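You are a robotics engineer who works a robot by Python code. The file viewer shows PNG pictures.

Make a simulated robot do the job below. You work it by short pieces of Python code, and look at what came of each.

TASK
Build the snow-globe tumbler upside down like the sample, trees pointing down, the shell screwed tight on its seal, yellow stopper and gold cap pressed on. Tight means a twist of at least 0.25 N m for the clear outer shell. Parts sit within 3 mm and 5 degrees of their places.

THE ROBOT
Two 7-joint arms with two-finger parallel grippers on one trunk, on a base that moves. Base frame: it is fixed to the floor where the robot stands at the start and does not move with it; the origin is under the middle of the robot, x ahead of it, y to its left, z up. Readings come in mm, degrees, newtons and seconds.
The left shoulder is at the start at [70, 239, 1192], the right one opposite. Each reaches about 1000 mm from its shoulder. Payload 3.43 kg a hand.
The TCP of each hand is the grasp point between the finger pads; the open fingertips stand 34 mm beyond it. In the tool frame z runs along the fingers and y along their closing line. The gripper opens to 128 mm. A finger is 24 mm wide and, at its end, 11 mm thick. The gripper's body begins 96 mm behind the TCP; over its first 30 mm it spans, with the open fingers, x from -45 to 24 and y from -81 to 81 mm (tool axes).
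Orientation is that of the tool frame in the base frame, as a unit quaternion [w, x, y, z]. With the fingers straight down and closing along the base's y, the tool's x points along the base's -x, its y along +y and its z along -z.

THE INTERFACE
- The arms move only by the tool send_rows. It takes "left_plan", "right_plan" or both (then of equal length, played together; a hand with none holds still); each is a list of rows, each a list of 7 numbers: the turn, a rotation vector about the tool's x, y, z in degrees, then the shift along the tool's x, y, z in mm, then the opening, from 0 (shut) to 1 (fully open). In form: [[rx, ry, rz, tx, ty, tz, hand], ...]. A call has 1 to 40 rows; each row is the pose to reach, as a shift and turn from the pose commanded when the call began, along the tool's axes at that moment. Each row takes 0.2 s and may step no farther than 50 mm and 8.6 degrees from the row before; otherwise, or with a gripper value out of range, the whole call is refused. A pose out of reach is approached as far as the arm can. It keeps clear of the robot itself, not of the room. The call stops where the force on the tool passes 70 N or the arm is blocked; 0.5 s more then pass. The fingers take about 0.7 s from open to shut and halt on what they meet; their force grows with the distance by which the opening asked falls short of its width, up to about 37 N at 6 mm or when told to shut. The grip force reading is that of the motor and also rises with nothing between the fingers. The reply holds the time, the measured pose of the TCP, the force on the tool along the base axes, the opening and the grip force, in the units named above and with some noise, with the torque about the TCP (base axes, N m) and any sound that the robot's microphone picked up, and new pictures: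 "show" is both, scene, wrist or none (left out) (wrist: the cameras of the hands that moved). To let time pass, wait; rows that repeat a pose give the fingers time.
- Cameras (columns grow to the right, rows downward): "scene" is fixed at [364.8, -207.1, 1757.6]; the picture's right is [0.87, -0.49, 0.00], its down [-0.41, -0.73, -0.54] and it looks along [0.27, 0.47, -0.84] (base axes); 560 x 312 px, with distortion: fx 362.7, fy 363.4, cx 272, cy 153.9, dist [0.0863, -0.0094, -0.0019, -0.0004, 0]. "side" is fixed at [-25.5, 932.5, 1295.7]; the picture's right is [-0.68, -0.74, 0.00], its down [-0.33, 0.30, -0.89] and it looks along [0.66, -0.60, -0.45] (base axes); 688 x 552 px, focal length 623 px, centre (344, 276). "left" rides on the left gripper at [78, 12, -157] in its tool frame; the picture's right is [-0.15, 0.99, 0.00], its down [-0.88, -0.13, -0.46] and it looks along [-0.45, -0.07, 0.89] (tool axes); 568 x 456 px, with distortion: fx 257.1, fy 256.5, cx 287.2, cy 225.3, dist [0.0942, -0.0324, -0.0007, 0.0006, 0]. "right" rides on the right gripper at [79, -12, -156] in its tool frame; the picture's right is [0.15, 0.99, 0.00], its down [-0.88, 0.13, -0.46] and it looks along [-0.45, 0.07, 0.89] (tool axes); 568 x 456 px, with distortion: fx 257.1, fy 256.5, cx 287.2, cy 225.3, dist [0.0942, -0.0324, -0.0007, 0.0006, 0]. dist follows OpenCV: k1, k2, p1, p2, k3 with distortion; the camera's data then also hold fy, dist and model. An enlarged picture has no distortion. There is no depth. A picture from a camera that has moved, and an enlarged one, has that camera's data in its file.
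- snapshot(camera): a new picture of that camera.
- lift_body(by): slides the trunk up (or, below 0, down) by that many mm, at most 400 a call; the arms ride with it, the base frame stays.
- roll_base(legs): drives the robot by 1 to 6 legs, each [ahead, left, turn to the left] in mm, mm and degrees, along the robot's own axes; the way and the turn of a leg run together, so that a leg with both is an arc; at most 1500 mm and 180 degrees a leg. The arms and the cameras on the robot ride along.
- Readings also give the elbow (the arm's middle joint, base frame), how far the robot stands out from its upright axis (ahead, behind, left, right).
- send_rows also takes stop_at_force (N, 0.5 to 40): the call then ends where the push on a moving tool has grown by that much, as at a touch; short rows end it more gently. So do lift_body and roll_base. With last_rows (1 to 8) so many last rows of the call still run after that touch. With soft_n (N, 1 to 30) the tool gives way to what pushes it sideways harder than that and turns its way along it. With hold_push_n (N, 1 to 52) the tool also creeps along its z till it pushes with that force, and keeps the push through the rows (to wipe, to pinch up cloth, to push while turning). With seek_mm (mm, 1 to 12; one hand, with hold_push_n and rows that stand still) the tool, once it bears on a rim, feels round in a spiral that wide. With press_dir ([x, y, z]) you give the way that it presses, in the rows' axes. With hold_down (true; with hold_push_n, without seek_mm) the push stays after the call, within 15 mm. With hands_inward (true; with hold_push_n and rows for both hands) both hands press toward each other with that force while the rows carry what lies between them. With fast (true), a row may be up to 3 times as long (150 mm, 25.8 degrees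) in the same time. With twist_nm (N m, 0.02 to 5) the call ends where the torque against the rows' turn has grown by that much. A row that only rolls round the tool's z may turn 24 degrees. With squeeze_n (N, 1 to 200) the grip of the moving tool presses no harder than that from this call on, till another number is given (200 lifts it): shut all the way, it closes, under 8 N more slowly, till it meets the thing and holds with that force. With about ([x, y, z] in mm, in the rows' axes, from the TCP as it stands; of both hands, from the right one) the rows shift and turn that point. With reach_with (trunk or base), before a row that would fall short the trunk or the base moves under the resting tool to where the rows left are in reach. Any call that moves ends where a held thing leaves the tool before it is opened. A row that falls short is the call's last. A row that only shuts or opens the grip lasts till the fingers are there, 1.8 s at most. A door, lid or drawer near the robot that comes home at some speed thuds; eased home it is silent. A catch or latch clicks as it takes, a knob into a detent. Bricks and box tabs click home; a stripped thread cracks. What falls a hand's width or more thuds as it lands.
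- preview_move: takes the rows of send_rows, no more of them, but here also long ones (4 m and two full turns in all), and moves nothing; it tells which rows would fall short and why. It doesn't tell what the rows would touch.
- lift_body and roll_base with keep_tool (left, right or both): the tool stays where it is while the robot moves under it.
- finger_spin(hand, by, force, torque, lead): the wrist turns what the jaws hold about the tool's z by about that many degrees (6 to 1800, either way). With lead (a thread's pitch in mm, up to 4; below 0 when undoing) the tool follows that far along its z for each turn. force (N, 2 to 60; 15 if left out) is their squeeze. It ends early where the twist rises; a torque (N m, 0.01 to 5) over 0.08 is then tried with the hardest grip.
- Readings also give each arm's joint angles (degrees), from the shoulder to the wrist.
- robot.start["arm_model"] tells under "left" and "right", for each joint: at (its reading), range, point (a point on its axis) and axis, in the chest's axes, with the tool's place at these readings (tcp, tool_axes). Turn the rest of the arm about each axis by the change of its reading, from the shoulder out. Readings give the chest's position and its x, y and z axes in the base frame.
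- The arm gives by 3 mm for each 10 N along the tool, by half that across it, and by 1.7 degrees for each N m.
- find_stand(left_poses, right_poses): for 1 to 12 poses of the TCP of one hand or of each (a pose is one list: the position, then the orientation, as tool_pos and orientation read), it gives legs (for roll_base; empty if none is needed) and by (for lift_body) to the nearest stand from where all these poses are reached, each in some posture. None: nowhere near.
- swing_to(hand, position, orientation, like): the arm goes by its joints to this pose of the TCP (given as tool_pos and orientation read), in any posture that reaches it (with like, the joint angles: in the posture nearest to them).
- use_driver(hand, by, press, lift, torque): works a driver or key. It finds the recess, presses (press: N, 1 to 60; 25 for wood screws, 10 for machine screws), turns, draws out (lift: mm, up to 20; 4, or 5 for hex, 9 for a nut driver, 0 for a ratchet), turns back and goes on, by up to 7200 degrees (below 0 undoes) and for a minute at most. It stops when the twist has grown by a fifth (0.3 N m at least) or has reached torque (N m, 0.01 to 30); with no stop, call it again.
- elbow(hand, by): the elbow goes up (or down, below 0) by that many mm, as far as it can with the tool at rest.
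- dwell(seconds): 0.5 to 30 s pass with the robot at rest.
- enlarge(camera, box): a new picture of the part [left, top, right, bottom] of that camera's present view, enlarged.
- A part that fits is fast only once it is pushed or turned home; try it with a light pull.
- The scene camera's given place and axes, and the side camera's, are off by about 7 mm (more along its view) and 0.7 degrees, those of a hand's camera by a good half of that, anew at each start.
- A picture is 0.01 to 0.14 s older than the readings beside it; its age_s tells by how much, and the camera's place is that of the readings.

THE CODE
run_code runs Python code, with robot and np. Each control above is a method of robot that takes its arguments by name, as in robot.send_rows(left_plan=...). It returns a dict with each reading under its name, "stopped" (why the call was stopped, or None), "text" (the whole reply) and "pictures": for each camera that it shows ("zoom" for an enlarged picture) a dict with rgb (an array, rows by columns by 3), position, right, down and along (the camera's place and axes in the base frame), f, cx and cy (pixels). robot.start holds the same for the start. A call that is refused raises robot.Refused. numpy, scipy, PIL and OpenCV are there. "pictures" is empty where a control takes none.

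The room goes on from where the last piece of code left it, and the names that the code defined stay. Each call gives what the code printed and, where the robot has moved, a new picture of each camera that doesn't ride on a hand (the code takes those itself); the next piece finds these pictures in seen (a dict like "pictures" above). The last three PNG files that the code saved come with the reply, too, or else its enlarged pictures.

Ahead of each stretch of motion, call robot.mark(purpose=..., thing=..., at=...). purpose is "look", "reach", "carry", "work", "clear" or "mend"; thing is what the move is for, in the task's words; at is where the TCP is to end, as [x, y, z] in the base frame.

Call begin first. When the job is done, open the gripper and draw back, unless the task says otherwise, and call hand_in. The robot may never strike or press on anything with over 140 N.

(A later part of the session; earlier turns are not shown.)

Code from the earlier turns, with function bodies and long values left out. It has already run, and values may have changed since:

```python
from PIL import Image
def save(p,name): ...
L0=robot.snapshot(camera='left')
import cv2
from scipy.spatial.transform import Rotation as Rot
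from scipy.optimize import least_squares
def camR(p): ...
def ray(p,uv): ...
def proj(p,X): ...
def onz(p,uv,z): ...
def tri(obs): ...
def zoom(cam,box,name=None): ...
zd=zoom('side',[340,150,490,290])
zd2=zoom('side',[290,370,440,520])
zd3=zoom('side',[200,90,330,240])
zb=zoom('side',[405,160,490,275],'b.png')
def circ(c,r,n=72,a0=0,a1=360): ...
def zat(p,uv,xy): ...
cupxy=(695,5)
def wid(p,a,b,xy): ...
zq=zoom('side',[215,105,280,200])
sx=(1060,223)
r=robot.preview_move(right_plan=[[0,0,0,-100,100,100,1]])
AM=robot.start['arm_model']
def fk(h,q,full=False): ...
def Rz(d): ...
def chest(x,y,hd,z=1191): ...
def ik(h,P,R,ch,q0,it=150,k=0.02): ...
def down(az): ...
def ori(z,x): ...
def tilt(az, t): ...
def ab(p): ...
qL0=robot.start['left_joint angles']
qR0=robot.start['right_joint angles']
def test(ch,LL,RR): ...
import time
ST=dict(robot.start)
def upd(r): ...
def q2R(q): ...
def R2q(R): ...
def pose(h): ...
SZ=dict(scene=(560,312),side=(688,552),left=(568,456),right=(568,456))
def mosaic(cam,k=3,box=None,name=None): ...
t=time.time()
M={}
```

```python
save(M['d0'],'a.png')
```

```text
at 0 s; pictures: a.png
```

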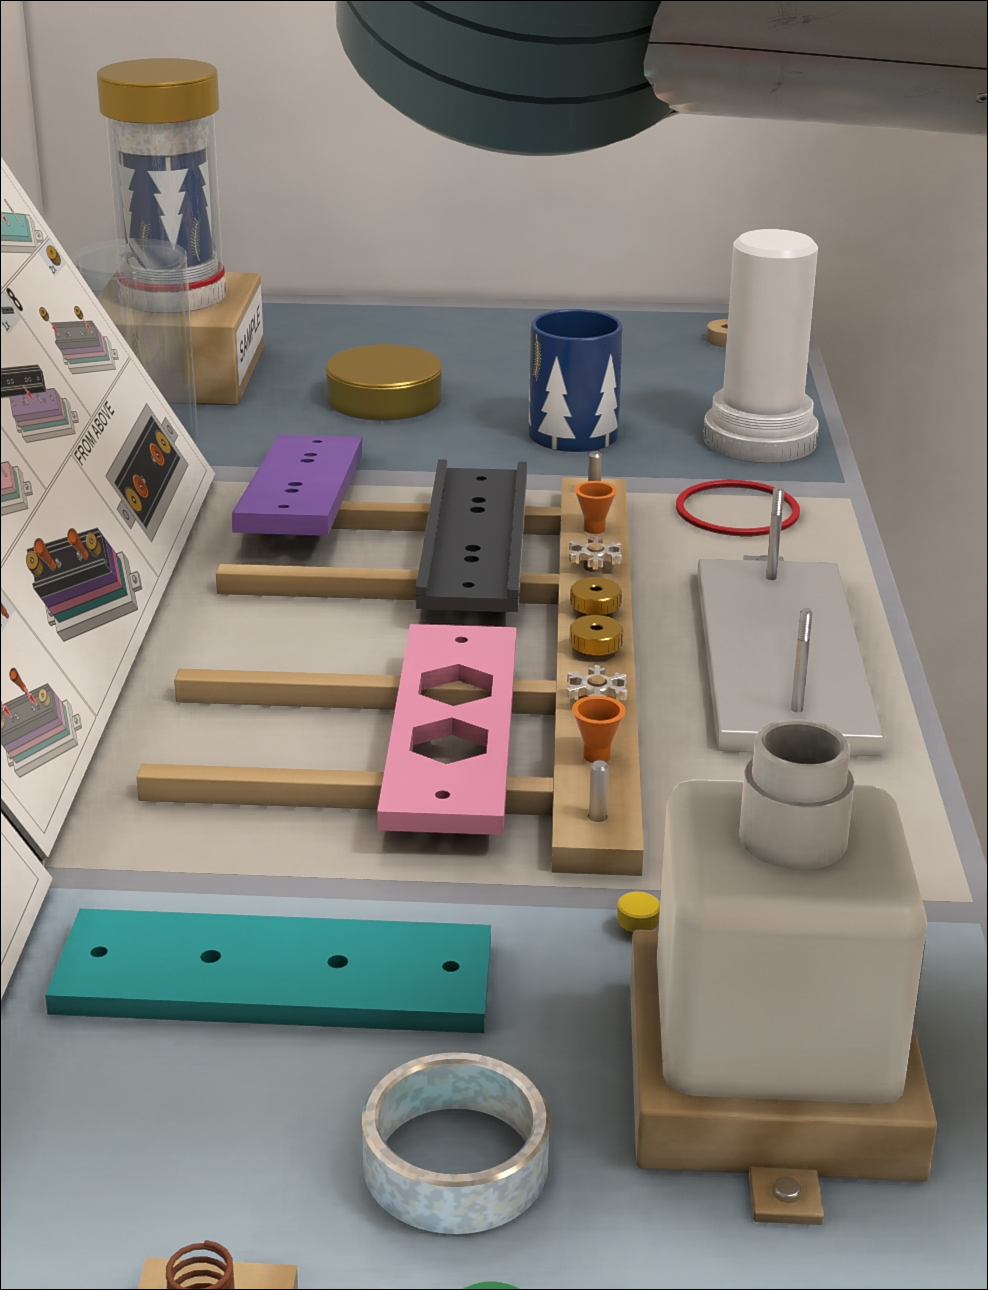

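```python
OB={}
OB['s0']=dict(t1=(282.5,491.5),t2=(306.5,447.5),t3=(332.5,399.5),t4=(354.5,359),p1=(404,500.5),p2=(578.5,543),n1=(562.5,619.5),n2=(619,634),k1=(660.5,564.5),k2=(701,574.5),k3=(719,578.7),k4=(785.5,595),k5=(804,599),k6=(845,609),v1=(789,463),v2=(827.5,475),v3=(844.5,480.5),v4=(907.5,501),v5=(924.5,506.3),v6=(963.5,519),sL=(409.5,721),sR=(692.5,797),o1=(430.5,578),o2=(755,659.5),stop=(289,580),cup=(995,803.5),samp=(1259,261),cap=(1105,581),slv=(1015.5,679),seal=(807.5,816),f1=(495.5,603),f2=(688.5,652),glit=(163,465),mL=(245,763),mR=(818,899))
OB['d0']=dict(t1=(450.5,966),t2=(337.5,961.5),t3=(210.5,956),t4=(99,951.5),p1=(442.5,794.5),p2=(461.3,639.5),n1=(596.5,627.5),n2=(596,588),k1=(468.3,584.7),k2=(471.5,559),k3=(473,548),k4=(478,509.7),k5=(479,500),k6=(481.5,478.5),v1=(283.5,506.3),v2=(291.5,490.7),v3=(295.5,484),v4=(307,460.7),v5=(310,454.7),v6=(317,441.3),o1=(598.5,710.5),o2=(595.3,490.5),stop=(638.5,904.5),cup=(775.5,240.5),samp=(157,73),cap=(384,365),slv=(576.5,323),seal=(738,504.5),f1=(597,680.5),f2=(595.5,548),glit=(456,1119),mL=(971,901),mR=(850,498),bL=(845,482))
OB['l0']=dict(t1=(975.3,114),t2=(1034.3,177),t3=(1096.5,243.3),t4=(1148,298.7),p1=(857.3,302),p2=(695,506.3),n1=(591.5,453),n2=(550.5,511),k1=(631.3,585),k2=(603,621),k3=(591,636),k4=(548,689.5),k5=(537.5,703.3),k6=(512.5,734.3),v1=(698.3,754.5),v2=(670.5,780.3),v3=(659,791),v4=(618,828.7),v5=(607.7,838.3),v6=(584.5,859.7),sL=(534,207),sR=(351.5,513),o1=(701.5,302.5),o2=(461,639),stop=(812.5,80.5),f1=(645.3,378),f2=(504.5,575),mR=(201,574),bL=(187,602))
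OB['r0']=dict(p2=(1005.5,585.3),n1=(954,500),n2=(864,545.3),k1=(874,646.3),k2=(814.3,675.3),k3=(789,688),sL=(1052,218),sR=(609.5,471),o2=(681,658),cup=(328.5,793.5),f1=(1067,439),f2=(760,597),bL=(330,511))
SIG={'mL':2,'mR':2,'bL':2,'glit':2,'seal':1.5}
CAL={c:np.zeros(6) for c in SZ};PD={}
def cor(p,cal=None,d=None,cam=None):
    x=(CAL[cam or p['cam']] if cal is None else cal).copy()
    if d is not None: x=x+d
    R=camR(p);U,_,V=np.linalg.svd(R);R=U@V
    q=dict(p);q['position']=np.array(p['position'])+R.T@x[:3]
    R2=cv2.Rodrigues(np.radians(x[3:]))[0].T@R;q['right'],q['down'],q['along']=R2;return q
def pin(p,X):
    c=(np.atleast_2d(X)-p['position'])@camR(p).T;return c[:,:2]/c[:,2:]*p['f']+[p['cx'],p['cy']]
PT={}
EXTRA=[]
def BA(verbose=True):
    names=sorted({n for k in OB for n in OB[k] if sum(n in OB[j] for j in OB)>1});cams=list(SZ);hk=[k for k in OB if M[k]['cam'] in('left','right')]
    for n in names:
        if n not in PT: PT[n]=tri([(cor(M[k]),OB[k][n]) for k in OB if n in OB[k]])[0]
    x0=np.r_[np.ravel([CAL[c] for c in cams]),np.ravel([PD.get(k,np.zeros(6)) for k in hk]),np.ravel([PT[n] for n in names])]
    def un(x): return dict(zip(cams,x[:24].reshape(4,6))),dict(zip(hk,x[24:24+6*len(hk)].reshape(-1,6))),dict(zip(names,x[24+6*len(hk):].reshape(-1,3)))
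    def res(x,rep=False):
        C,Dd,P=un(x);r=[]
        for k in OB:
            p=cor(M[k],C[M[k]['cam']],Dd.get(k));ns=[n for n in OB[k] if n in P]
            e=pin(p,[P[n] for n in ns])-np.array([OB[k][n] for n in ns]);s=np.array([SIG.get(n,0.7) for n in ns])
            if rep: print(k,'rms',np.sqrt((e**2).mean()).round(2),{n:v.round(1) for n,v in zip(ns,e) if np.abs(v).max()>1.8})
            r.append((e/s[:,None]).ravel())
        for c in cams: r.append(C[c]/(np.array([5,5,8,.5,.5,.5])*(0.55 if c in('left','right') else 1)))
        for k in hk: r.append(Dd[k]/np.array([.4,.4,.4,.06,.06,.06]))
        for g in (['t1','t2','t3','t4'],['k1','k2','k3','k4','k5','k6'],['v1','v6'],['p1','p2'],['sL','sR'],['o1','o2'],['f1','f2'],['mL','mR','bL']):
            z=np.array([P[n][2] for n in g]);r.append((z-z.mean())/0.15)
        for f in EXTRA: r.append(f(C,Dd,P))
        return np.concatenate(r)
    s=least_squares(res,x0,loss='soft_l1',f_scale=2);C,Dd,P=un(s.x);CAL.update(C);PD.update(Dd);PT.update(P)
    sd=un(np.sqrt(np.diag(np.linalg.inv(s.jac.T@s.jac))))
    if verbose:
        res(s.x,True)
        for c in cams: print(c,CAL[c],'+-',sd[0][c])
    return sd[2]
def CM(k): return cor(M[k],None,PD.get(k))
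sd=BA()
for n in ['seal','cup','slv','cap','samp','stop','glit','mL','mR','bL']: print(n,PT[n],sd[n])
```

```text
s0 rms 2.74 {'v1': array([3.2, 4.4]), 'v6': array([-4.9, -6.6]), 'cup': array([0.3, 3. ]), 'mR': array([-3.6, 20. ])}
d0 rms 1.99 {'v1': array([-3. ,  9.8]), 'v6': array([  2.6, -12.2]), 'mR': array([-2.3, -0.8])}
l0 rms 0.67 {'v6': array([-0. ,  3.8]), 'mR': array([1.2, 2.1])}
r0 rms 0.4 {}
scene [ 0.01  7.31 -4.41 -0.29  0.08  0.07] +- [2.93 3.48 4.06 0.18 0.15 0.15]
side [-0.98  3.24 -3.52  0.11 -0.09 -0.22] +- [3.34 3.35 5.12 0.09 0.17 0.15]
left [-1.95 -1.2  -2.32 -0.17 -0.11  0.28] +- [2.35 2.14 2.87 0.17 0.17 0.17]
right [ 2.08  4.2   1.66  0.01 -0.28 -0.23] +- [2.59 2.55 2.98 0.17 0.19 0.16]
seal [636.43  94.65 804.19] [3.05 2.55 4.02]
cup [698.06  -0.5  940.82] [3.07 2.47 3.38]
slv [790.65  84.56 880.63] [3.41 2.57 3.67]
cap [926.47 137.72 826.27] [4.03 2.81 3.97]
samp [1065.97  219.2  1020.14] [4.52 3.01 3.4 ]
stop [391.98 450.75 813.85] [2.62 2.72 3.83]
glit [344.48 597.38 821.04] [2.91 3.37 4.02]
mL [308.05 329.47 801.51] [2.72 2.63 3.93]
mR [601.07  29.93 801.53] [3.09 2.81 3.93]
bL [617.56  11.89 801.52] [3.01 2.6  3.93]
at 0 s; pictures: none, as the robot has not moved
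```

```python
del OB['s0']['mR']
for k in OB:
    if 'v6' in OB[k]: OB[k]['v6x']=OB[k]['v6']; OB[k]['v6']=OB[k]['v1']
sd=BA()
for n in ['seal','cup','slv','cap','samp','stop','glit','mL']: print(n,PT[n],sd[n])
from scipy.ndimage import gaussian_filter1d
OPEN={'left':1.0,'right':1.0}
def dense(h,wps,vmax,wmax,blend):
    P,R=pose(h);g=OPEN[h];Ps=[P];Qs=[Rot.from_matrix(R).as_quat()];Gs=[g]
    for w in wps:
        P2=P if w[0] is None else np.array(w[0],float);R2=R if w[1] is None else w[1];g2=g if w[2] is None else w[2]/128
        rv=Rot.from_matrix(R.T@R2).as_rotvec();v=w[3] if len(w)>3 else vmax
        T=max(np.linalg.norm(P2-P)/v,np.degrees(np.linalg.norm(rv))/wmax,0.1);n=int(np.ceil(T*20))
        for s in np.arange(1,n+1)/n:
            Ps.append(P+(P2-P)*s);q=(Rot.from_matrix(R)*Rot.from_rotvec(rv*s)).as_quat();Qs.append(q if q@Qs[-1]>0 else -q);Gs.append(g+(g2-g)*s)
        P,R,g=P2,R2,g2
    A=np.c_[Ps,Qs,Gs];k=max(1,int(min(blend*20,len(A)*1.0)))
    A=np.r_[np.repeat(A[:1],k,0),A,np.repeat(A[-1:],k,0)]
    ker=np.ones(k+1)/(k+1)
    return np.array([np.convolve(A[:,i],ker,'valid') for i in range(8)]).T
def torows(h,A,n):
    P,R=pose(h);rows=[];tr=[]
    for s in np.arange(1,n+1)/n:
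        a=np.array([np.interp(s*(len(A)-1),np.arange(len(A)),A[:,i]) for i in range(8)]);R2=Rot.from_quat(a[3:7]).as_matrix()
        rows.append([float(x) for x in np.r_[np.degrees(Rot.from_matrix(R.T@R2).as_rotvec()),R.T@(a[:3]-P),np.clip(a[7],0,1)]]);tr.append((a[:3],R2))
    return rows,tr
def rep(r,hs=('left','right')):
    print('t',r.get('clock'),'stopped:',r['stopped'],'chest',r.get('chest position'))
    for h in hs:
        P,R=pose(h);print(' ',h,P,'z',np.round(R[:,2],3).tolist(),'az',np.degrees(np.arctan2(-R[0,1],R[1,1])).round(1),'F',r.get(h+'_force'),'T',r.get(h+'_torque'),'w',r.get(h+'_grip_width'),'g',r.get(h+'_finger_force'),'\n    q',r.get(h+'_joint angles'),'elb',r.get(h+'_elbow'))
    for k in r:
        if k not in robot.start and not k.startswith('at '): print('  *',k,r[k])
def curch(): return (np.array(ST['chest position'],float),np.array(ST['chest axes'],float).T)
def go(left=None,right=None,v=40,w=8,blend=2.5,dry=False,hold=0,**kw):
    W={h:dense(h,x,v,w,blend) for h,x in(('left',left),('right',right)) if x}
    n=max(int(np.ceil(len(a)/20)) for a in W.values());pl={}
    for h in W:
        rows,tr=torows(h,W[h],n);pl[h+'_plan']=rows+[rows[-1]]*hold
        if dry:
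            q=ST[h+'_joint angles']
            for i,(P,R) in enumerate(tr):
                q,e,pts=ik(h,P,R,curch(),q,it=25)
                if i%3==2 or i==n-1: print(h[0],i,P.round(0),R[:,2],'e',round(e,1),q.round(0),'elb',pts[3].round(0),'wr',pts[5].round(0))
    if dry: print(n,robot.preview_move(**pl)['text']);return
    r=upd(robot.send_rows(**pl,**kw))
    for h in W: OPEN[h]=pl[h+'_plan'][-1][6]
    rep(r,list(W));return r
go(right=[((615,60,1040),down(-50),100),((636,95,950),down(-57),96)],dry=True)
```

```text
s0 rms 0.45 {'cup': array([0.2, 3. ])}
d0 rms 0.25 {}
l0 rms 0.21 {}
r0 rms 0.39 {}
scene [ 0.86  7.94 -4.17 -0.25 -0.01  0.11] +- [2.91 3.43 4.11 0.17 0.15 0.15]
side [-1.12  2.51 -4.89  0.02 -0.09 -0.21] +- [3.34 3.3  5.14 0.09 0.17 0.15]
left [-1.94 -1.06 -2.4  -0.07 -0.04  0.31] +- [2.35 2.09 2.87 0.16 0.17 0.17]
right [ 2.3   3.55  1.94  0.03 -0.24 -0.21] +- [2.63 2.45 2.99 0.17 0.19 0.16]
seal [635.78  95.34 803.48] [3.01 2.55 4.  ]
cup [697.56   0.01 940.07] [3.03 2.48 3.36]
slv [790.13  85.16 879.82] [3.37 2.57 3.65]
cap [925.91 138.45 825.38] [4.   2.8  3.95]
samp [1065.64  219.72 1019.29] [4.5  3.   3.37]
stop [391.22 451.62 813.74] [2.59 2.73 3.8 ]
glit [343.7  598.35 821.15] [2.89 3.38 4.  ]
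mL [307.38 330.01 800.8 ] [2.69 2.63 3.91]
r 2 [ 526. -107. 1127.] [-0.  0. -1.] e 0.0 [115.  31. -96. 109. -67.  90. -91.] elb [ 421. -428. 1351.] wr [ 527. -107. 1363.]
r 5 [ 577.  -11. 1077.] [-0.  0. -1.] e 0.0 [ 112.   16. -102.   95.  -69.   83.  -71.] elb [ 462. -328. 1344.] wr [ 577.  -11. 1313.]
r 8 [ 621.   70. 1012.] [-0.  0. -1.] e 0.0 [ 105.    4. -104.   79.  -73.   81.  -56.] elb [ 488. -238. 1293.] wr [ 621.   70. 1248.]
r 11 [636.  95. 950.] [ 0.  0. -1.] e 0.0 [  97.    0. -103.   73.  -79.   80.  -52.] elb [ 497. -209. 1238.] wr [ 636.   95. 1186.]
12 every row is in reach
at 0 s; pictures: scene, side
```

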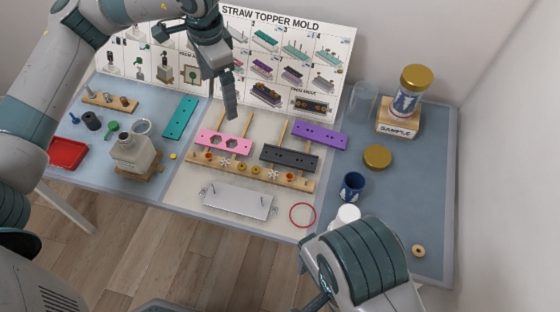

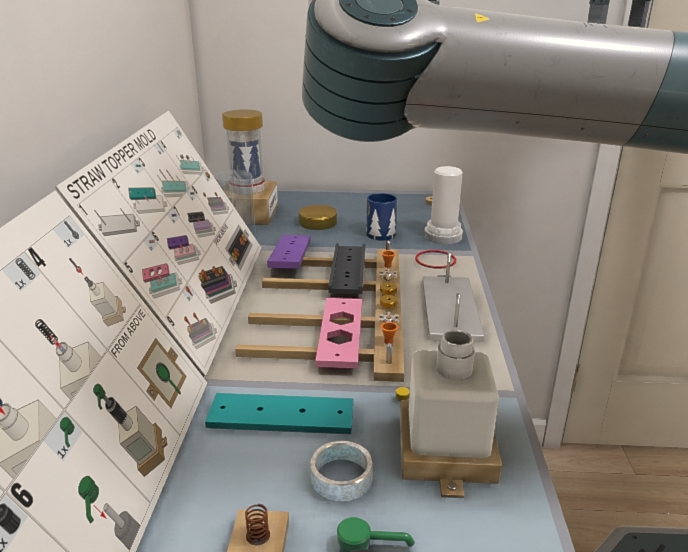

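```python
robot.mark(purpose='reach',thing='red seal',at=[636,95,837])
r=go(right=[((622,72,1030),down(-52),100),((636,95,905),down(-57),96)])
M['r1']=mosaic('right',2.5,[0,0,568,310],'a.png');print(M['r1']['position'],M['r1']['R'].T@(M['r1']['position']-M['r1']['P']))
M['d1']=mosaic('side',5,[370,150,505,285],'b.png')
```

```text
t 4.1 stopped: None chest [5.1, 2.1, 1191.8]
  right [635.   96.4 906.5] z [-0.001, -0.002, -1.0] az -57.0 F [0.6, -1.0, 0.6] T [0.01, -0.03, 0.0] w 97.8 g 0.0 
    q [89.0, 1.1, -96.0, 73.7, -89.5, 83.7, -50.5] elb [499.9, -218.5, 1181.0]
  * right joints allow a turn about the tool's z of [220.0, -120.0]
[ 582.2  156.  1064.6] [  78.6   -12.06 -158.15]
at 4 s; pictures: scene, side, a.png, b.png
```

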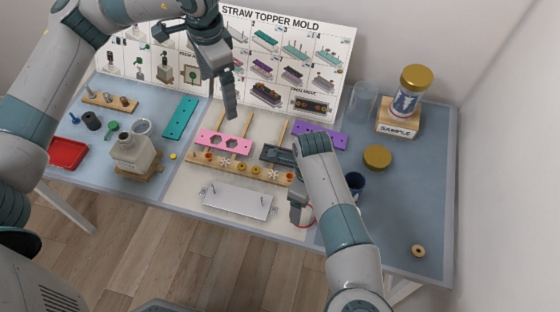

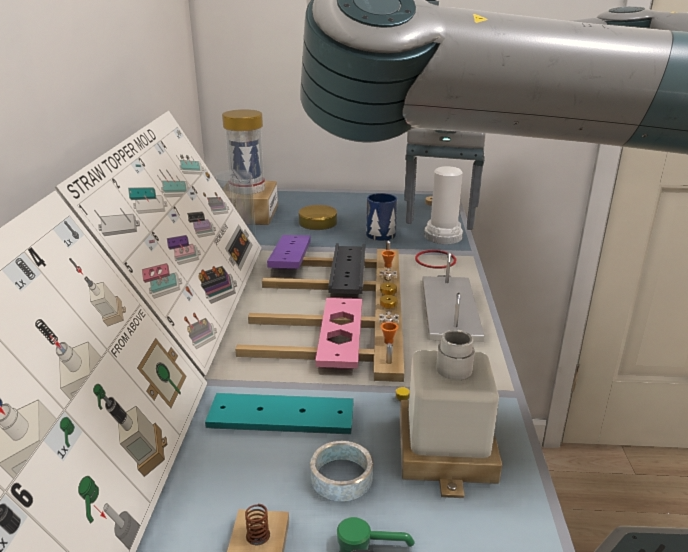

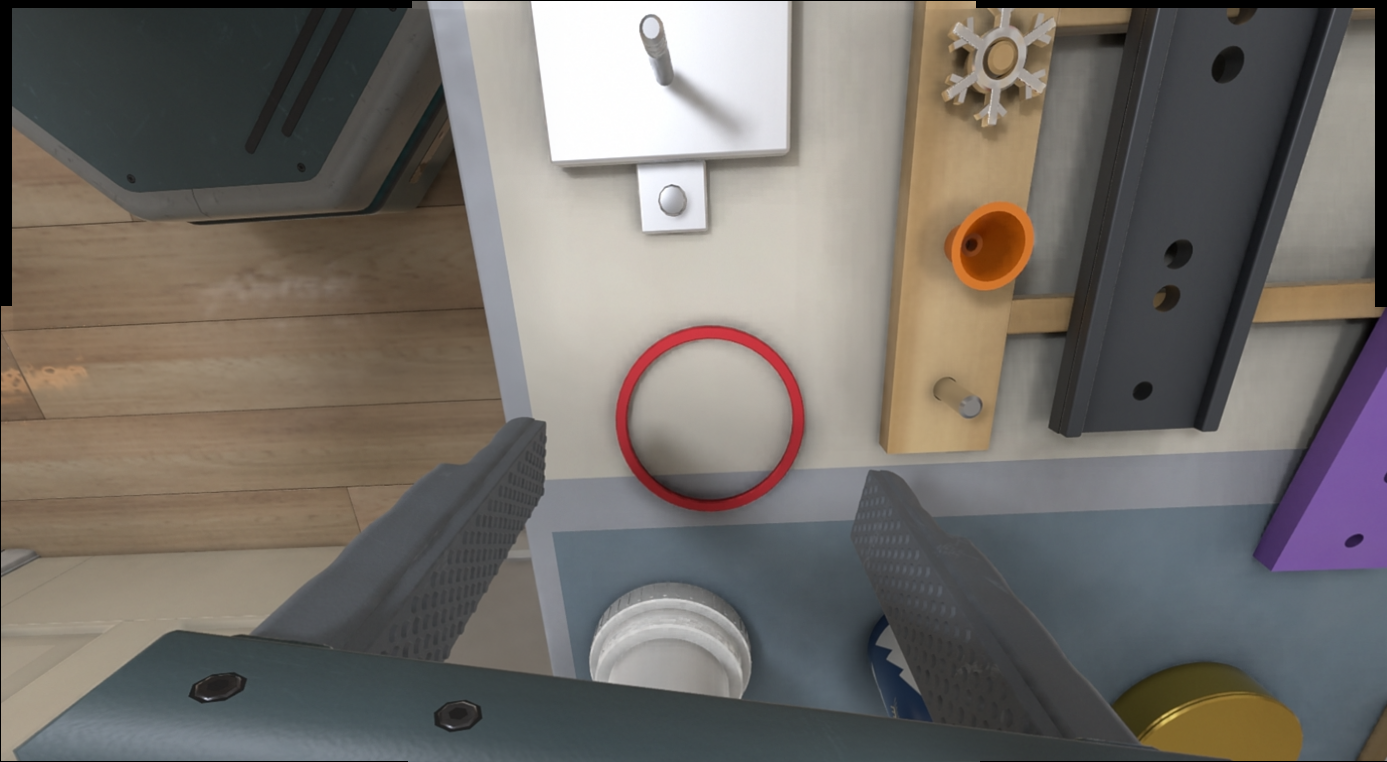

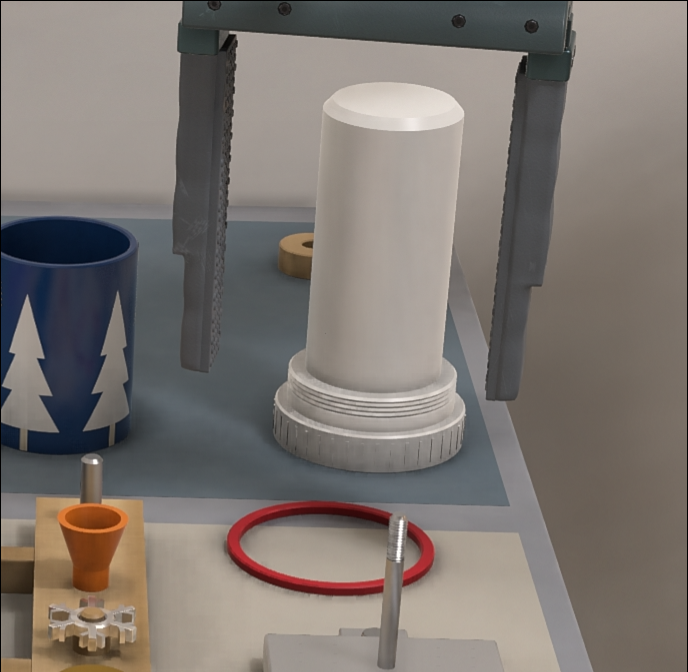

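```python
OB['r1']=dict(sR=(672.3,200),f2=(1001.5,57),o2=(993.3,246),k3=(1227.7,64),k4=(1178.5,254),k5=(1166.7,298),k6=(1142.7,390.7),v1=(1354,540.5),mR=(546,480),bL=(552.5,532.5),seal=(710.3,418.5))
del OB['r1']['mR']
OB['d1']=dict(mR=(518.5,532),bL=(509,505.5),o2=(93.5,518))
MOUNT={'left':[],'right':[]}
def addmount(h,p):
    P,R=pose(h);MOUNT[h].append((R.T@(p['position']-P),Rot.from_matrix(R.T@camR(p).T)))
for k in('r0','r1','l0'):
    p=M[k];MOUNT[p['cam']].append((p['R'].T@(p['position']-p['P']),Rot.from_matrix(p['R'].T@camR(p).T)))
def mount(h): return np.mean([m[0] for m in MOUNT[h]],0),Rot.concatenate([m[1] for m in MOUNT[h]]).mean().as_matrix()
def tcp_of(p,h=None):
    t,Rm=mount(h or p['cam']);R=Rot.from_matrix(camR(p).T).as_matrix()@Rm.T;return p['position']-R@t,R
FT=[] # (picture, pose picture, sign x, y, uv)
FT+=[('r1','r1',1,-48.9,(546,421)),('r1','r1',-1,-48.9,(545,489)),('r1','r1',1,48.9,(869,471)),('r1','r1',-1,48.9,(851,537)),('r0','r0',1,64,(378,458)),('r0','r0',-1,64,(345,563)),('d1','r1',1,48.9,(210,372)),('d1','r1',1,-48.9,(487,400)),
('l0','l0',1,-64,(402,592)),('l0','l0',-1,-64,(425,670)),('l0','l0',1,64,(895,518)),('l0','l0',-1,64,(896,603))]
def ftres(C,Dd,P,show=False,wx=12.):
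    r=[]
    for k,kp,sx,y,uv in FT:
        T,R=TP[kp];e=pin(cor(M[k],C[M[k]['cam']]),T+R@[sx*wx,y,34])[0]-uv;r.append(e/2.)
        if show: print(k,sx,y,e)
    return np.ravel(r)
TP={k:tcp_of(M[k]) for k in('r0','r1','l0')}
ftres(CAL,PD,PT,True)
EXTRA[:]=[ftres]
sd=BA();ftres(CAL,PD,PT,True)
for n in ['seal','cup','slv','cap','samp','stop','glit','mL']: print(n,PT[n],sd[n])
print(TP['r1'])
```

```text
r1 1 -48.9 [-1.25  9.24]
r1 -1 -48.9 [-3.14 13.96]
r1 1 48.9 [-8.5   4.98]
r1 -1 48.9 [-9.29  7.3 ]
r0 1 64 [-13.8    9.16]
r0 -1 64 [-14.63  12.77]
d1 1 48.9 [-4.51 -1.82]
d1 1 -48.9 [-9.13 -3.72]
l0 1 -64 [ 3.25 -1.09]
l0 -1 -64 [5.37 0.16]
l0 1 64 [-1.75  1.57]
l0 -1 64 [-1.87  2.8 ]
s0 rms 12.31 {'v1': array([91.8, 38.8]), 'v6': array([19.7, 16. ]), 'cup': array([0.8, 3.9]), 'seal': array([-2. , -2.5])}
d0 rms 5.42 {'v1': array([ 5.8, -0.8]), 'v6': array([-18. ,  41.1])}
l0 rms 9.13 {'v1': array([-54.3,  45.1]), 'v6': array([-0.5, -2.5])}
r0 rms 0.53 {}
r1 rms 38.31 {'v1': array([  51.6, -163.3]), 'seal': array([-0.8,  2. ])}
d1 rms 0.63 {}
scene [-0.04  0.81 -4.21 -0.6   0.15  0.17] +- [2.24 2.69 1.67 0.14 0.13 0.1 ]
side [-2.81  2.34 -1.79  0.03 -0.08 -0.29] +- [2.16 1.46 2.35 0.08 0.11 0.12]
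left [-1.21 -1.56 -0.46 -0.25 -0.13  0.34] +- [0.6  0.57 0.71 0.13 0.12 0.12]
right [-0.93  5.99  5.52  0.06  0.16 -0.36] +- [0.47 0.5  0.65 0.11 0.11 0.11]
r1 1 -48.9 [ 2.27 -1.51]
r1 -1 -48.9 [-0.31  5.14]
r1 1 48.9 [ 0.26 -3.42]
r1 -1 48.9 [-1.64  0.35]
r0 1 64 [ 1.16 -3.82]
r0 -1 64 [-1.53  2.04]
d1 1 48.9 [ 0.47 -1.01]
d1 1 -48.9 [-3.33 -2.43]
l0 1 -64 [-0.61 -2.16]
l0 -1 -64 [ 2.07 -0.3 ]
l0 1 64 [-0.87 -0.51]
l0 -1 64 [-1.   1.6]
seal [637.08  97.17 803.32] [0.82 0.82 1.43]
cup [700.04  -0.1  939.48] [0.62 0.59 0.67]
slv [792.59  85.11 879.29] [0.8  0.7  0.81]
cap [928.66 137.85 824.42] [1.12 0.91 1.05]
samp [1068.49  219.63 1018.31] [1.35 1.08 1.04]
stop [393.7  451.28 813.44] [0.81 0.83 0.82]
glit [346.18 597.73 820.67] [1.4  1.43 1.5 ]
mL [309.72 330.03 800.59] [1.12 1.38 0.87]
(array([635.16,  96.23, 906.88]), array([[-0.55,  0.84, -0.  ],
       [ 0.84,  0.55,  0.  ],
       [ 0.  , -0.  , -1.  ]]))
at 4 s; pictures: none, as the robot has not moved
```

```python
print({n:pin(CM('r1'),PT[n])[0] for n in('v3','v4','v5','v6x')})
OB['r1'].pop('v1');OB['r1'].pop('seal');OB['s0'].pop('cup');OB['d0'].pop('seal')
PT.pop('v1');PT.pop('v6')
EXTRA[:]=[lambda C,D,P:ftres(C,D,P,wx=11.3)]
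sd=BA();ftres(CAL,PD,PT,True,11.3)
for n in ['cup','slv','cap','samp','stop','glit','mL']: print(n,PT[n],sd[n])
from scipy.ndimage import map_coordinates
def edges(p,X,srch=5,chan=None,sign=0,thr=2.5):
    uv=pin(p,X);t=np.gradient(uv,axis=0);t/=np.linalg.norm(t,axis=1)[:,None];n=np.c_[t[:,1],-t[:,0]]
    im=np.asarray(p['rgb']).astype(np.float32);H,W=im.shape[:2];s=np.arange(-srch-2,srch+2.01,0.25);out=[]
    chs=[im@np.array(chan,np.float32)] if chan is not None else [im[...,i] for i in range(3)]
    for u,nn,tt in zip(uv,n,t):
        if not(srch+3<u[0]<W-srch-3 and srch+3<u[1]<H-srch-3): continue
        G=[]
        for c in chs:
            pr=np.mean([map_coordinates(c,[u[1]+s*nn[1]+o*tt[1],u[0]+s*nn[0]+o*tt[0]],order=1) for o in(-1.5,0,1.5)],0)
            G.append(gaussian_filter1d(pr,3,order=1)*4)
        g=np.sqrt(np.mean(np.square(G),0))[8:-8];i=g.argmax()
        if g[i]>thr and 0<i<len(g)-1: out.append(u+nn*s[8:-8][i])
    return np.array(out).reshape(-1,2)
def backz(p,uv,z,F=None):
    d=np.c_[(uv-[p['cx'],p['cy']])/p['f'],np.ones(len(uv))]@camR(p);o=np.array(p['position'])
    return o+d*((z-o[2])/d[:,2])[:,None]
def cdist(p,uv,c,r):
    X=circ(c,r,721);U=pin(p,X);i=np.argmin(((uv[:,None]-U[None,:-1])**2).sum(2),1)
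    t=U[i+1]-U[i];t/=np.linalg.norm(t,axis=1)[:,None];return (uv-U[i])[:,0]*t[:,1]-(uv-U[i])[:,1]*t[:,0]
def fitc(items,c,free='xyz',srch=(7,3,2),chan=None,name=None,thr=2.5):
    # items: (picture, dz, r, a0, a1); free may hold x y z r
    x=np.r_[np.array(c,float),0.];idx=['xyzr'.index(f) for f in free]
    for sr in srch:
        E=[edges(p,circ(x[:3]+[0,0,dz],r+x[3],max(6,int(abs(a1-a0)/3)),a0,a1),sr,chan,thr=thr) for p,dz,r,a0,a1 in items]
        def res(y,sep=False):
            z=x.copy();z[idx]=y;L=[cdist(p,e,z[:3]+[0,0,dz],r+z[3]) for (p,dz,r,_,_),e in zip(items,E) if len(e)]
            return L if sep else np.concatenate(L)
        s=least_squares(res,x[idx],loss='cauchy',f_scale=0.7,diff_step=None,x_scale=1);x[idx]=s.x
    print('fit',x,[(len(a),round(float(np.median(a)),2),round(float(np.median(np.abs(a))),2)) for a in res(s.x,True)])
    if name:
        ims=[];seenp=[]
        for it in items:
            if any(it[0] is q for q in seenp): continue
            p=it[0];seenp.append(p);ims.append(overlay(p,[circ(x[:3]+[0,0,j[1]],j[2]+x[3],90) for j in items if j[0] is p],[e for j,e in zip(items,E) if j[0] is p]))
        Image.fromarray(np.hstack(ims)).save(name)
    return x
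def overlay(p,curves,pts=(),H=600,m=25):
    U=np.vstack([pin(p,c) for c in curves]);lo=U.min(0)-m;hi=U.max(0)+m;s=min(H/(hi[1]-lo[1]),900/(hi[0]-lo[0]))
    im=cv2.warpAffine(np.asarray(p['rgb']).astype(np.uint8),np.array([[s,0,-s*lo[0]],[0,s,-s*lo[1]]]),(int(s*(hi[0]-lo[0])),H),flags=cv2.INTER_CUBIC)
    for u in (U-lo)*s: cv2.circle(im,tuple(int(round(a)) for a in u),1,(0,255,0),-1)
    for e in pts:
        for u in (e-lo)*s: cv2.circle(im,tuple(int(round(a)) for a in u),1,(255,0,255),-1)
    return im
p=CM('r1');d=CM('d1');s_=CM('s0')
seal=fitc([(p,0,38,30,210),(p,0,33.5,30,210),(p,0,38,230,370),(d,0,38,230,390),(s_,0,38,-20,130)],(637,96.5,804.5),'xyz',chan=(1,-1,0),name='a.png')
```

```text
{'v3': array([1500.75,  305.51]), 'v4': array([1411.78,  444.75]), 'v5': array([1391.69,  476.67]), 'v6x': array([1349.12,  543.4 ])}
s0 rms 0.26 {}
d0 rms 0.22 {}
l0 rms 0.25 {}
r0 rms 0.37 {}
r1 rms 0.18 {}
d1 rms 0.49 {}
scene [ 1.99  2.28 -0.72 -0.52  0.03  0.02] +- [2.35 2.69 1.68 0.14 0.13 0.1 ]
side [-0.47  3.12  0.8   0.1  -0.18 -0.24] +- [2.09 1.45 2.31 0.08 0.11 0.12]
left [-1.29 -1.42  0.04 -0.22 -0.11  0.24] +- [0.59 0.57 0.69 0.12 0.12 0.12]
right [-0.45  5.85  5.58  0.04  0.04 -0.3 ] +- [0.43 0.46 0.64 0.11 0.1  0.11]
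r1 1 -48.9 [1.78 1.27]
r1 -1 -48.9 [-0.42  3.54]
r1 1 48.9 [-0.51 -1.26]
r1 -1 48.9 [-1.13 -1.5 ]
r0 1 64 [-0.05 -0.48]
r0 -1 64 [-0.48 -0.99]
d1 1 48.9 [ 0.56 -0.99]
d1 1 -48.9 [-2.72 -2.71]
l0 1 -64 [-0.22 -0.44]
l0 -1 -64 [ 0.9  -2.99]
l0 1 64 [0.09 2.08]
l0 -1 64 [-0.26 -0.67]
cup [700.16  -0.57 939.32] [0.6  0.51 0.66]
slv [791.94  85.87 880.08] [0.81 0.68 0.8 ]
cap [927.22 138.88 825.78] [1.1  0.86 1.04]
samp [1065.97  220.44 1019.22] [1.35 1.04 1.02]
stop [393.8  450.35 813.67] [0.79 0.81 0.83]
glit [346.22 596.33 820.87] [1.4  1.42 1.5 ]
mL [310.37 329.27 800.78] [1.1  1.35 0.87]
fit [637.69  96.26 804.41   0.  ] [(60, 0.0, 0.24), (60, -0.01, 0.24), (46, 0.0, 0.01), (50, -0.12, 0.25), (50, -0.0, 0.0)]
at 4 s; pictures: none, as the robot has not moved
```

View /workdir/runs/start0/a.png

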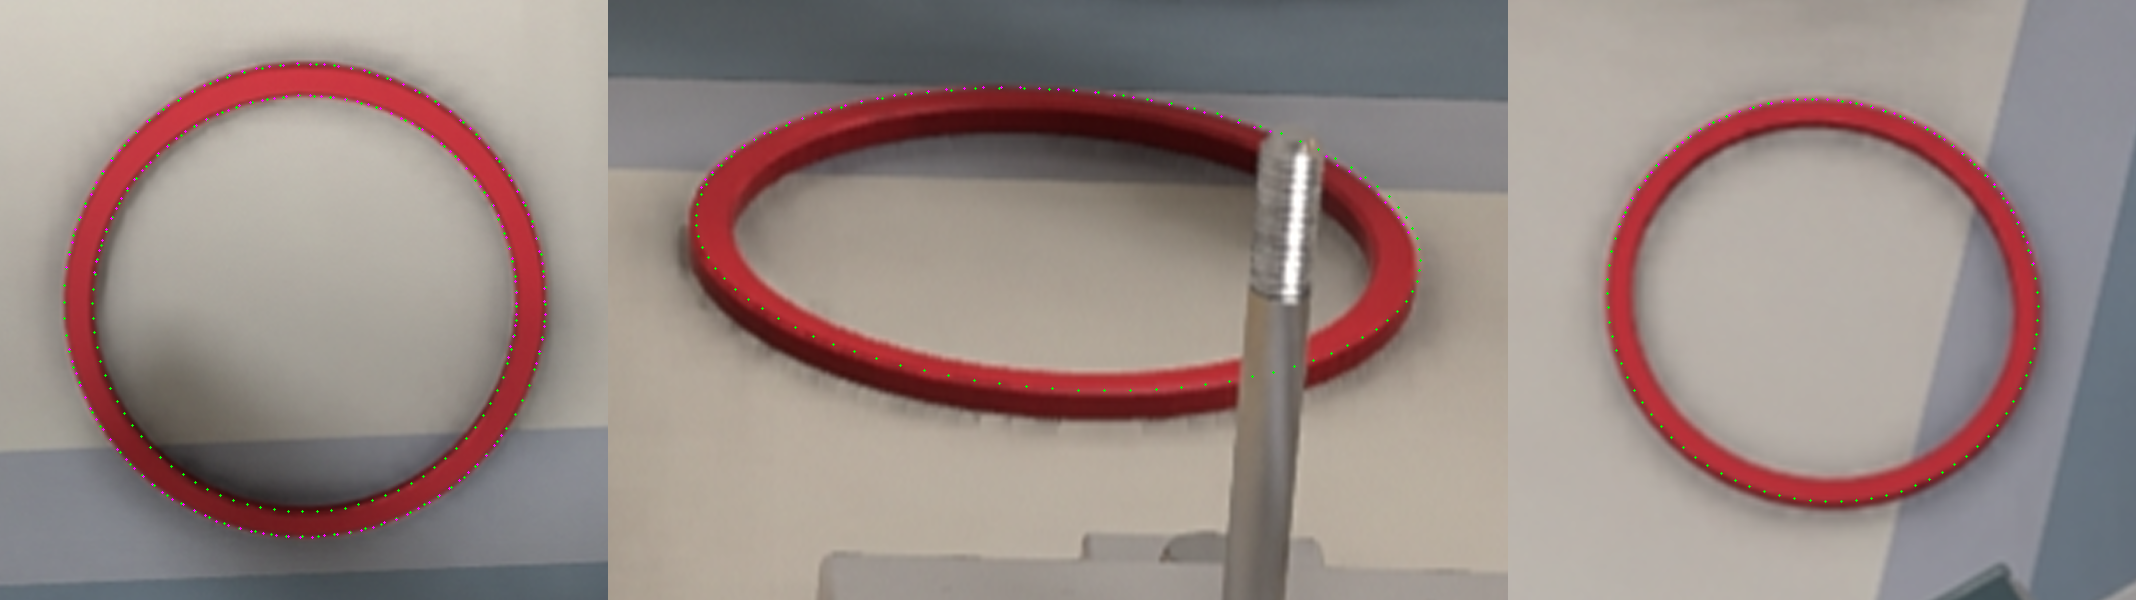

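```python
cupf=fitc([(p,14,38,60,180),(p,0,38,70,170),(d,0,38,70,190),(d,14,38,60,200),(CM('r0'),0,38,150,270),(CM('r0'),138,23,-40,100),(d,138,23,240,370)],(700,-0.5,801),'xyz',name='b.png')
r=go(right=[((637.7,96.3,850),down(-57),90,25),((637.7,96.3,835.6),None,90,8)],blend=1.5,hold=3)
M['r2']=mosaic('right',4,[200,160,370,275],'a.png');addmount('right',M['r2']);print(tcp_of(M['r2'])[0],mount('right')[0])
M['d2']=mosaic('side',7,[390,215,488,293],'c.png')
```

```text
fit [699.52  -0.06 801.54   0.  ] [(40, -0.03, 0.13), (33, -0.09, 0.27), (40, -0.03, 0.27), (46, 0.23, 0.24), (40, -0.3, 0.39), (20, -1.67, 1.67)]
t 6.0 stopped: None chest [4.6, 2.2, 1191.9]
  right [637.   95.5 837.2] z [-0.002, -0.004, -1.0] az -57.0 F [2.1, 1.5, 5.8] T [-0.1, 0.28, 0.06] w 89.3 g 0.0 
    q [83.7, 0.2, -98.9, 70.3, -93.1, 79.4, -52.1] elb [497.4, -208.4, 1138.9]
  * left_mean force [0.29, 0.07, -0.05]
  * right_mean force [0.87, 1.13, 6.59]
  * right joints allow a turn about the tool's z of [220.0, -120.0]
[638.32  95.74 837.97] [  78.76  -11.43 -158.07]
at 6 s; pictures: scene, side, a.png, c.png
```

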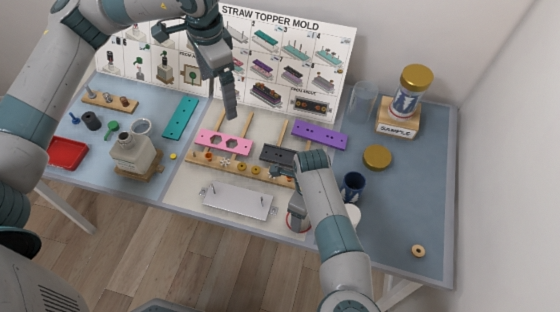

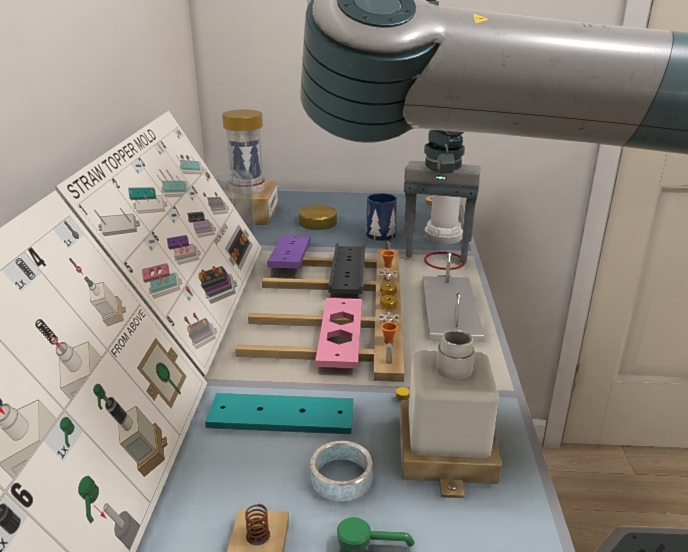

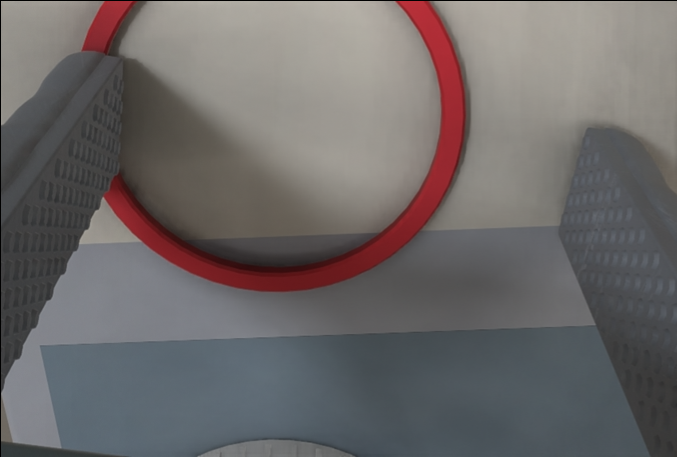

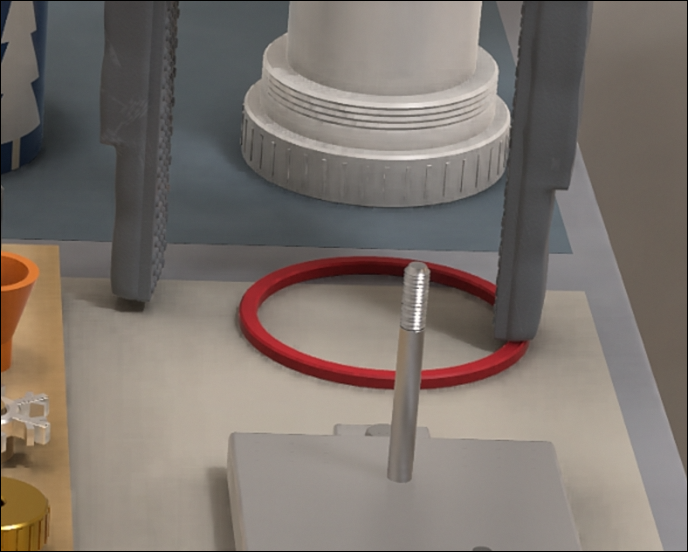

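```python
print(r['text'])
bak=dict(ST);ob=OPEN['right']
ST['right_tool_pos']=list(M['r1']['P']);ST['right_orientation']=R2q(M['r1']['R']);OPEN['right']=96/128
A=dense('right',[((637.7,96.3,850),down(-57),90,25),((637.7,96.3,835.6),None,90,8)],40,8,1.5)
print(np.array(torows('right',A,int(np.ceil(len(A)/20)))[0])*[1,1,1,1,1,1,128])
ST.update(bak);OPEN['right']=ob
M['r2b']=mosaic('right',3,[170,110,400,290],'a.png')
p=cor(M['r2b']);d=cor(M['d2'])
c0=onz(cor(M['r2']),(275,112),804.4);print(c0)
seal=fitc([(p,0,38,30,190),(p,0,33.5,30,190),(p,0,38,260,370)],c0,'xyz',chan=(1,-1,0),name='b.png')
T,R=tcp_of(M['r2b']);print(R.T@(seal[:3]-T))
```

```text
clock: 6.0
left_tool_pos: [538.8, 348.0, 1140.3]
left_orientation: [-0.001, 0.0, 1.0, -0.001]
left_force: [0.3, -0.4, 0.5]
left_mean force: [0.29, 0.07, -0.05]
left_torque: [0.0, 0.01, 0.01]
left_grip_width: 127.9
left_finger_force: 0.0
left_joint angles: [95.2, 55.5, -66.6, 107.5, -78.1, 115.2, -124.6]
left_elbow: [335.6, 573.9, 1230.9]
right_tool_pos: [637.0, 95.5, 837.2]
right_orientation: [0.0, 0.477, 0.879, -0.002]
right_force: [2.1, 1.5, 5.8]
right_mean force: [0.87, 1.13, 6.59]
right_torque: [-0.1, 0.28, 0.06]
right_grip_width: 89.3
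right_finger_force: 0.0
right_joint angles: [83.7, 0.2, -98.9, 70.3, -93.1, 79.4, -52.1]
right_elbow: [497.4, -208.4, 1138.9]
right joints allow a turn about the tool's z of: [220.0, -120.0]
trunk travel left (down, up): [-672.0, 268.0]
robot x, y, heading: [2.6, 3.2, -0.1]
stands out: [706.0, 299.0, 660.0, 299.0]
chest position: [4.6, 2.2, 1191.9]
chest axes: [[1.0, 0.0001, -0.004], [-0.0001, 1.0, -0.0019], [0.004, 0.0019, 1.0]]
[[-0.01  0.01  0.   -0.19  0.3   7.28 95.23]
 [-0.05  0.03  0.01 -0.73  1.12 27.43 93.09]
 [-0.09  0.05  0.02 -1.28  1.97 48.89 90.88]
 [-0.1   0.05  0.03 -1.49  2.32 61.92 90.01]
 [-0.1   0.05  0.03 -1.49  2.33 68.53 90.  ]
 [-0.1   0.05  0.03 -1.49  2.33 70.9  90.  ]]
[623.01  91.72 804.4 ]
fit [623.64  89.28 802.99   0.  ] [(53, -0.01, 0.24), (53, 0.01, 0.02), (36, -0.02, 0.02)]
[  2.62 -15.73  35.02]
at 6 s; pictures: a.png, b.png
```

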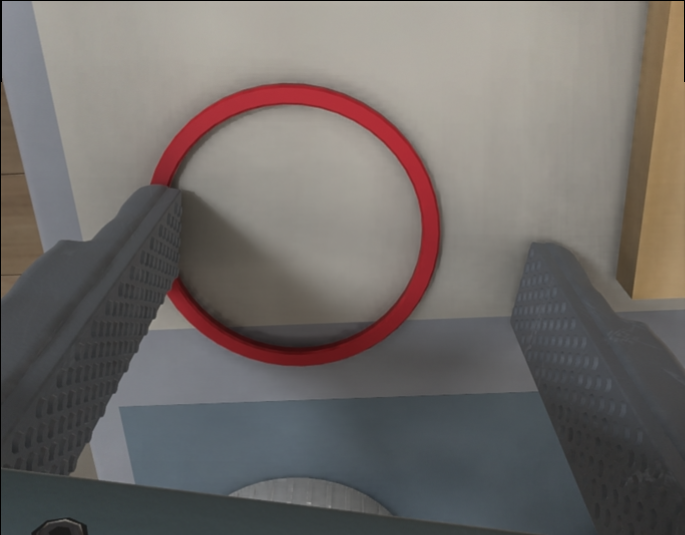

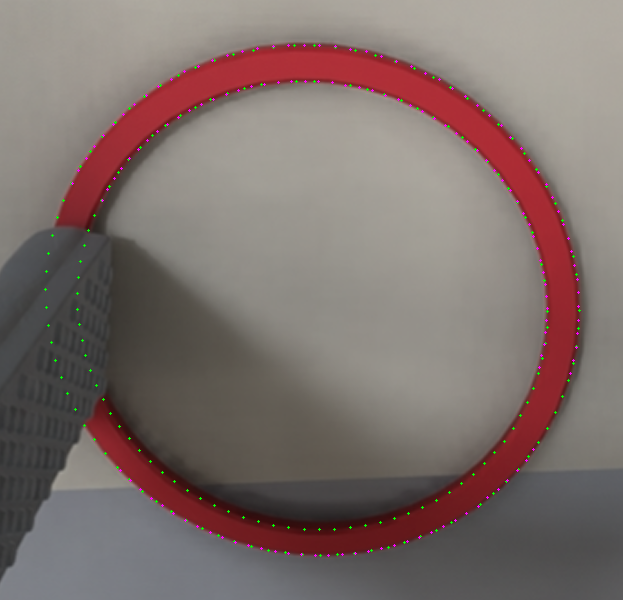

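```python
MOUNT['right']=MOUNT['right'][:2]
PP={}
def refresh(hs=('left','right')):
    for h in hs:
        p=robot.snapshot(camera=h)['pictures'][h];PP[h]=tcp_of(p,h)
def pose(h): return PP[h][0].copy(),PP[h][1].copy()
def upd(r):
    for k,v in r.items():
        if k not in('pictures',): ST[k]=v
    refresh();return r
refresh();print(PP['left'][0],PP['right'][0])
robot.mark(purpose='mend',thing='red seal',at=[623.5,89.5,836])
r=go(right=[((638.3,95.7,847),None,None,5),((623.5,89.5,845),None,None,8)],blend=1.0)
def sealfit(c0,name='b.png',free='xyz'):
    m=mosaic('right',3,[190,115,379,267]);p=cor(m)
    x=fitc([(p,0,38,60,185),(p,0,33.5,60,185),(p,0,38,260,350)],c0,free,chan=(1,-1,0),name=name)
    T,R=tcp_of(m);print('in tool',R.T@(x[:3]-T));save(m,'a.png');return x,m
seal,M['r3']=sealfit((623.5,89.5,804))
```

```text
[ 538.2   346.37 1138.67] [638.98  95.86 838.35]
t 7.5 stopped: None chest [5.1, 2.1, 1191.8]
  right [622.09  88.36 840.55] z [0.005, -0.0, -1.0] az -56.9 F [-0.2, 0.4, -0.3] T [0.01, 0.0, 0.01] w 89.9 g 0.0 
    q [84.2, 2.3, -99.2, 76.0, -93.9, 79.2, -48.4] elb [494.5, -224.9, 1141.0]
  * right joints allow a turn about the tool's z of [220.0, -120.0]
fit [621.16  88.36 802.18   0.  ] [(41, -0.23, 0.24), (41, 0.25, 0.25), (30, 0.01, 0.02)]
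in tool [ 0.62 -0.95 38.36]
at 8 s; pictures: scene, side, b.png, a.png
```

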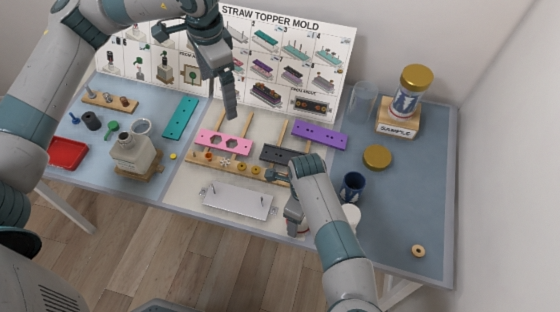

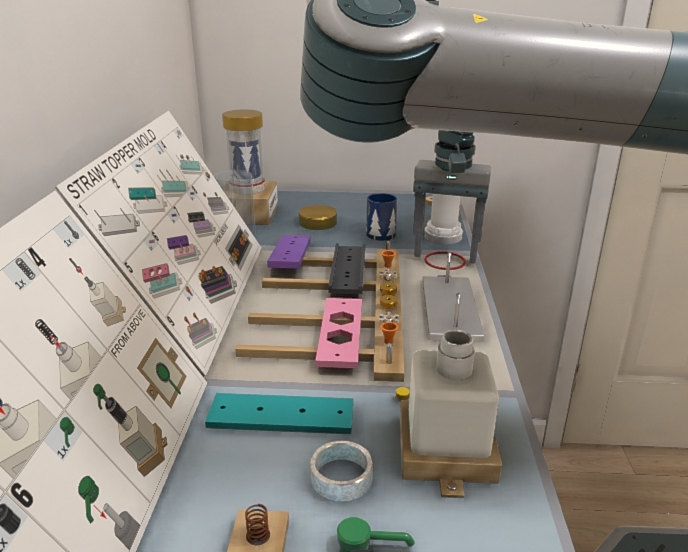

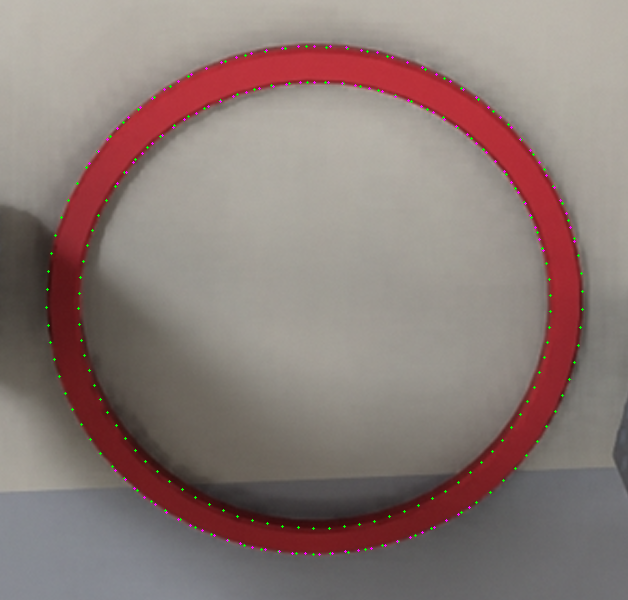

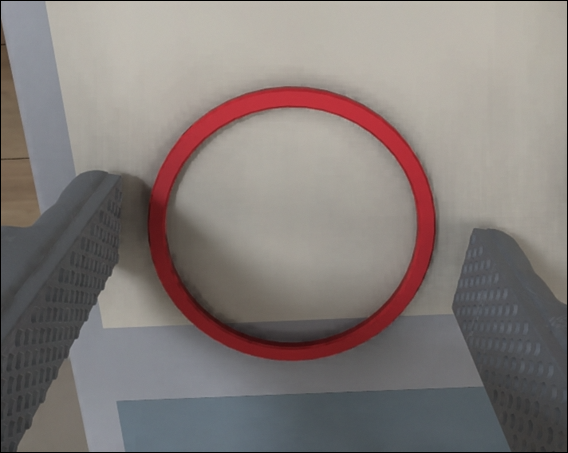

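```python
print(ST['right_tool_pos'],onz(cor(M['r3']),(117,402),801),onz(cor(M['r2b']),(119.5,407),801),PT['bL'])
def rel(h,d,g=None,n=3,hold=0,rv=(0,0,0),**kw):
    # shift d in base axes, eased
    P,R=pose(h);t=R.T@np.array(d,float);w=R.T@np.array(rv,float);g=OPEN[h] if g is None else g/128
    rows=[[float(x) for x in np.r_[w*s,t*s,g]] for s in [(1-np.cos(np.pi*(i+1)/n))/2 if not kw.get('stop_at_force') else (i+1)/n for i in range(n)]+[1]*hold]
    r=upd(robot.send_rows(**{h+'_plan':rows},**kw));OPEN[h]=g;rep(r,[h]);print('    reading',r[h+'_tool_pos']);return r
robot.mark(purpose='reach',thing='red seal',at=[621.5,88.3,835])
r=rel('right',(-0.9,0,-6.0),n=4,hold=2)
seal,M['r4']=sealfit((621.2,88.4,803))
M['d4']=mosaic('side',7,[400,215,498,293],'c.png')
```

```text
[622.6, 88.8, 841.2] [617.81  14.44 801.  ] [619.74  14.65 801.  ] [619.36  12.63 800.77]
t 8.8 stopped: None chest [5.0, 2.0, 1191.8]
  right [621.73  87.65 834.16] z [0.005, 0.001, -1.0] az -57.0 F [-0.3, 0.2, 0.5] T [-0.02, 0.0, -0.02] w 89.9 g 0.0 
    q [83.8, 2.3, -99.4, 76.0, -94.3, 78.9, -48.3] elb [495.4, -223.3, 1140.0]
  * left_mean force [0.01, -0.01, 0.18]
  * right_mean force [0.07, 0.35, 0.06]
  * right joints allow a turn about the tool's z of [220.0, -120.0]
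    reading [620.6, 86.3, 834.6]
fit [622.7   88.46 801.29   0.  ] [(41, -0.25, 0.25), (41, 0.24, 0.24), (30, -0.02, 0.02)]
in tool [ 0.22  1.12 32.88]
at 9 s; pictures: scene, side, b.png, a.png, c.png
```

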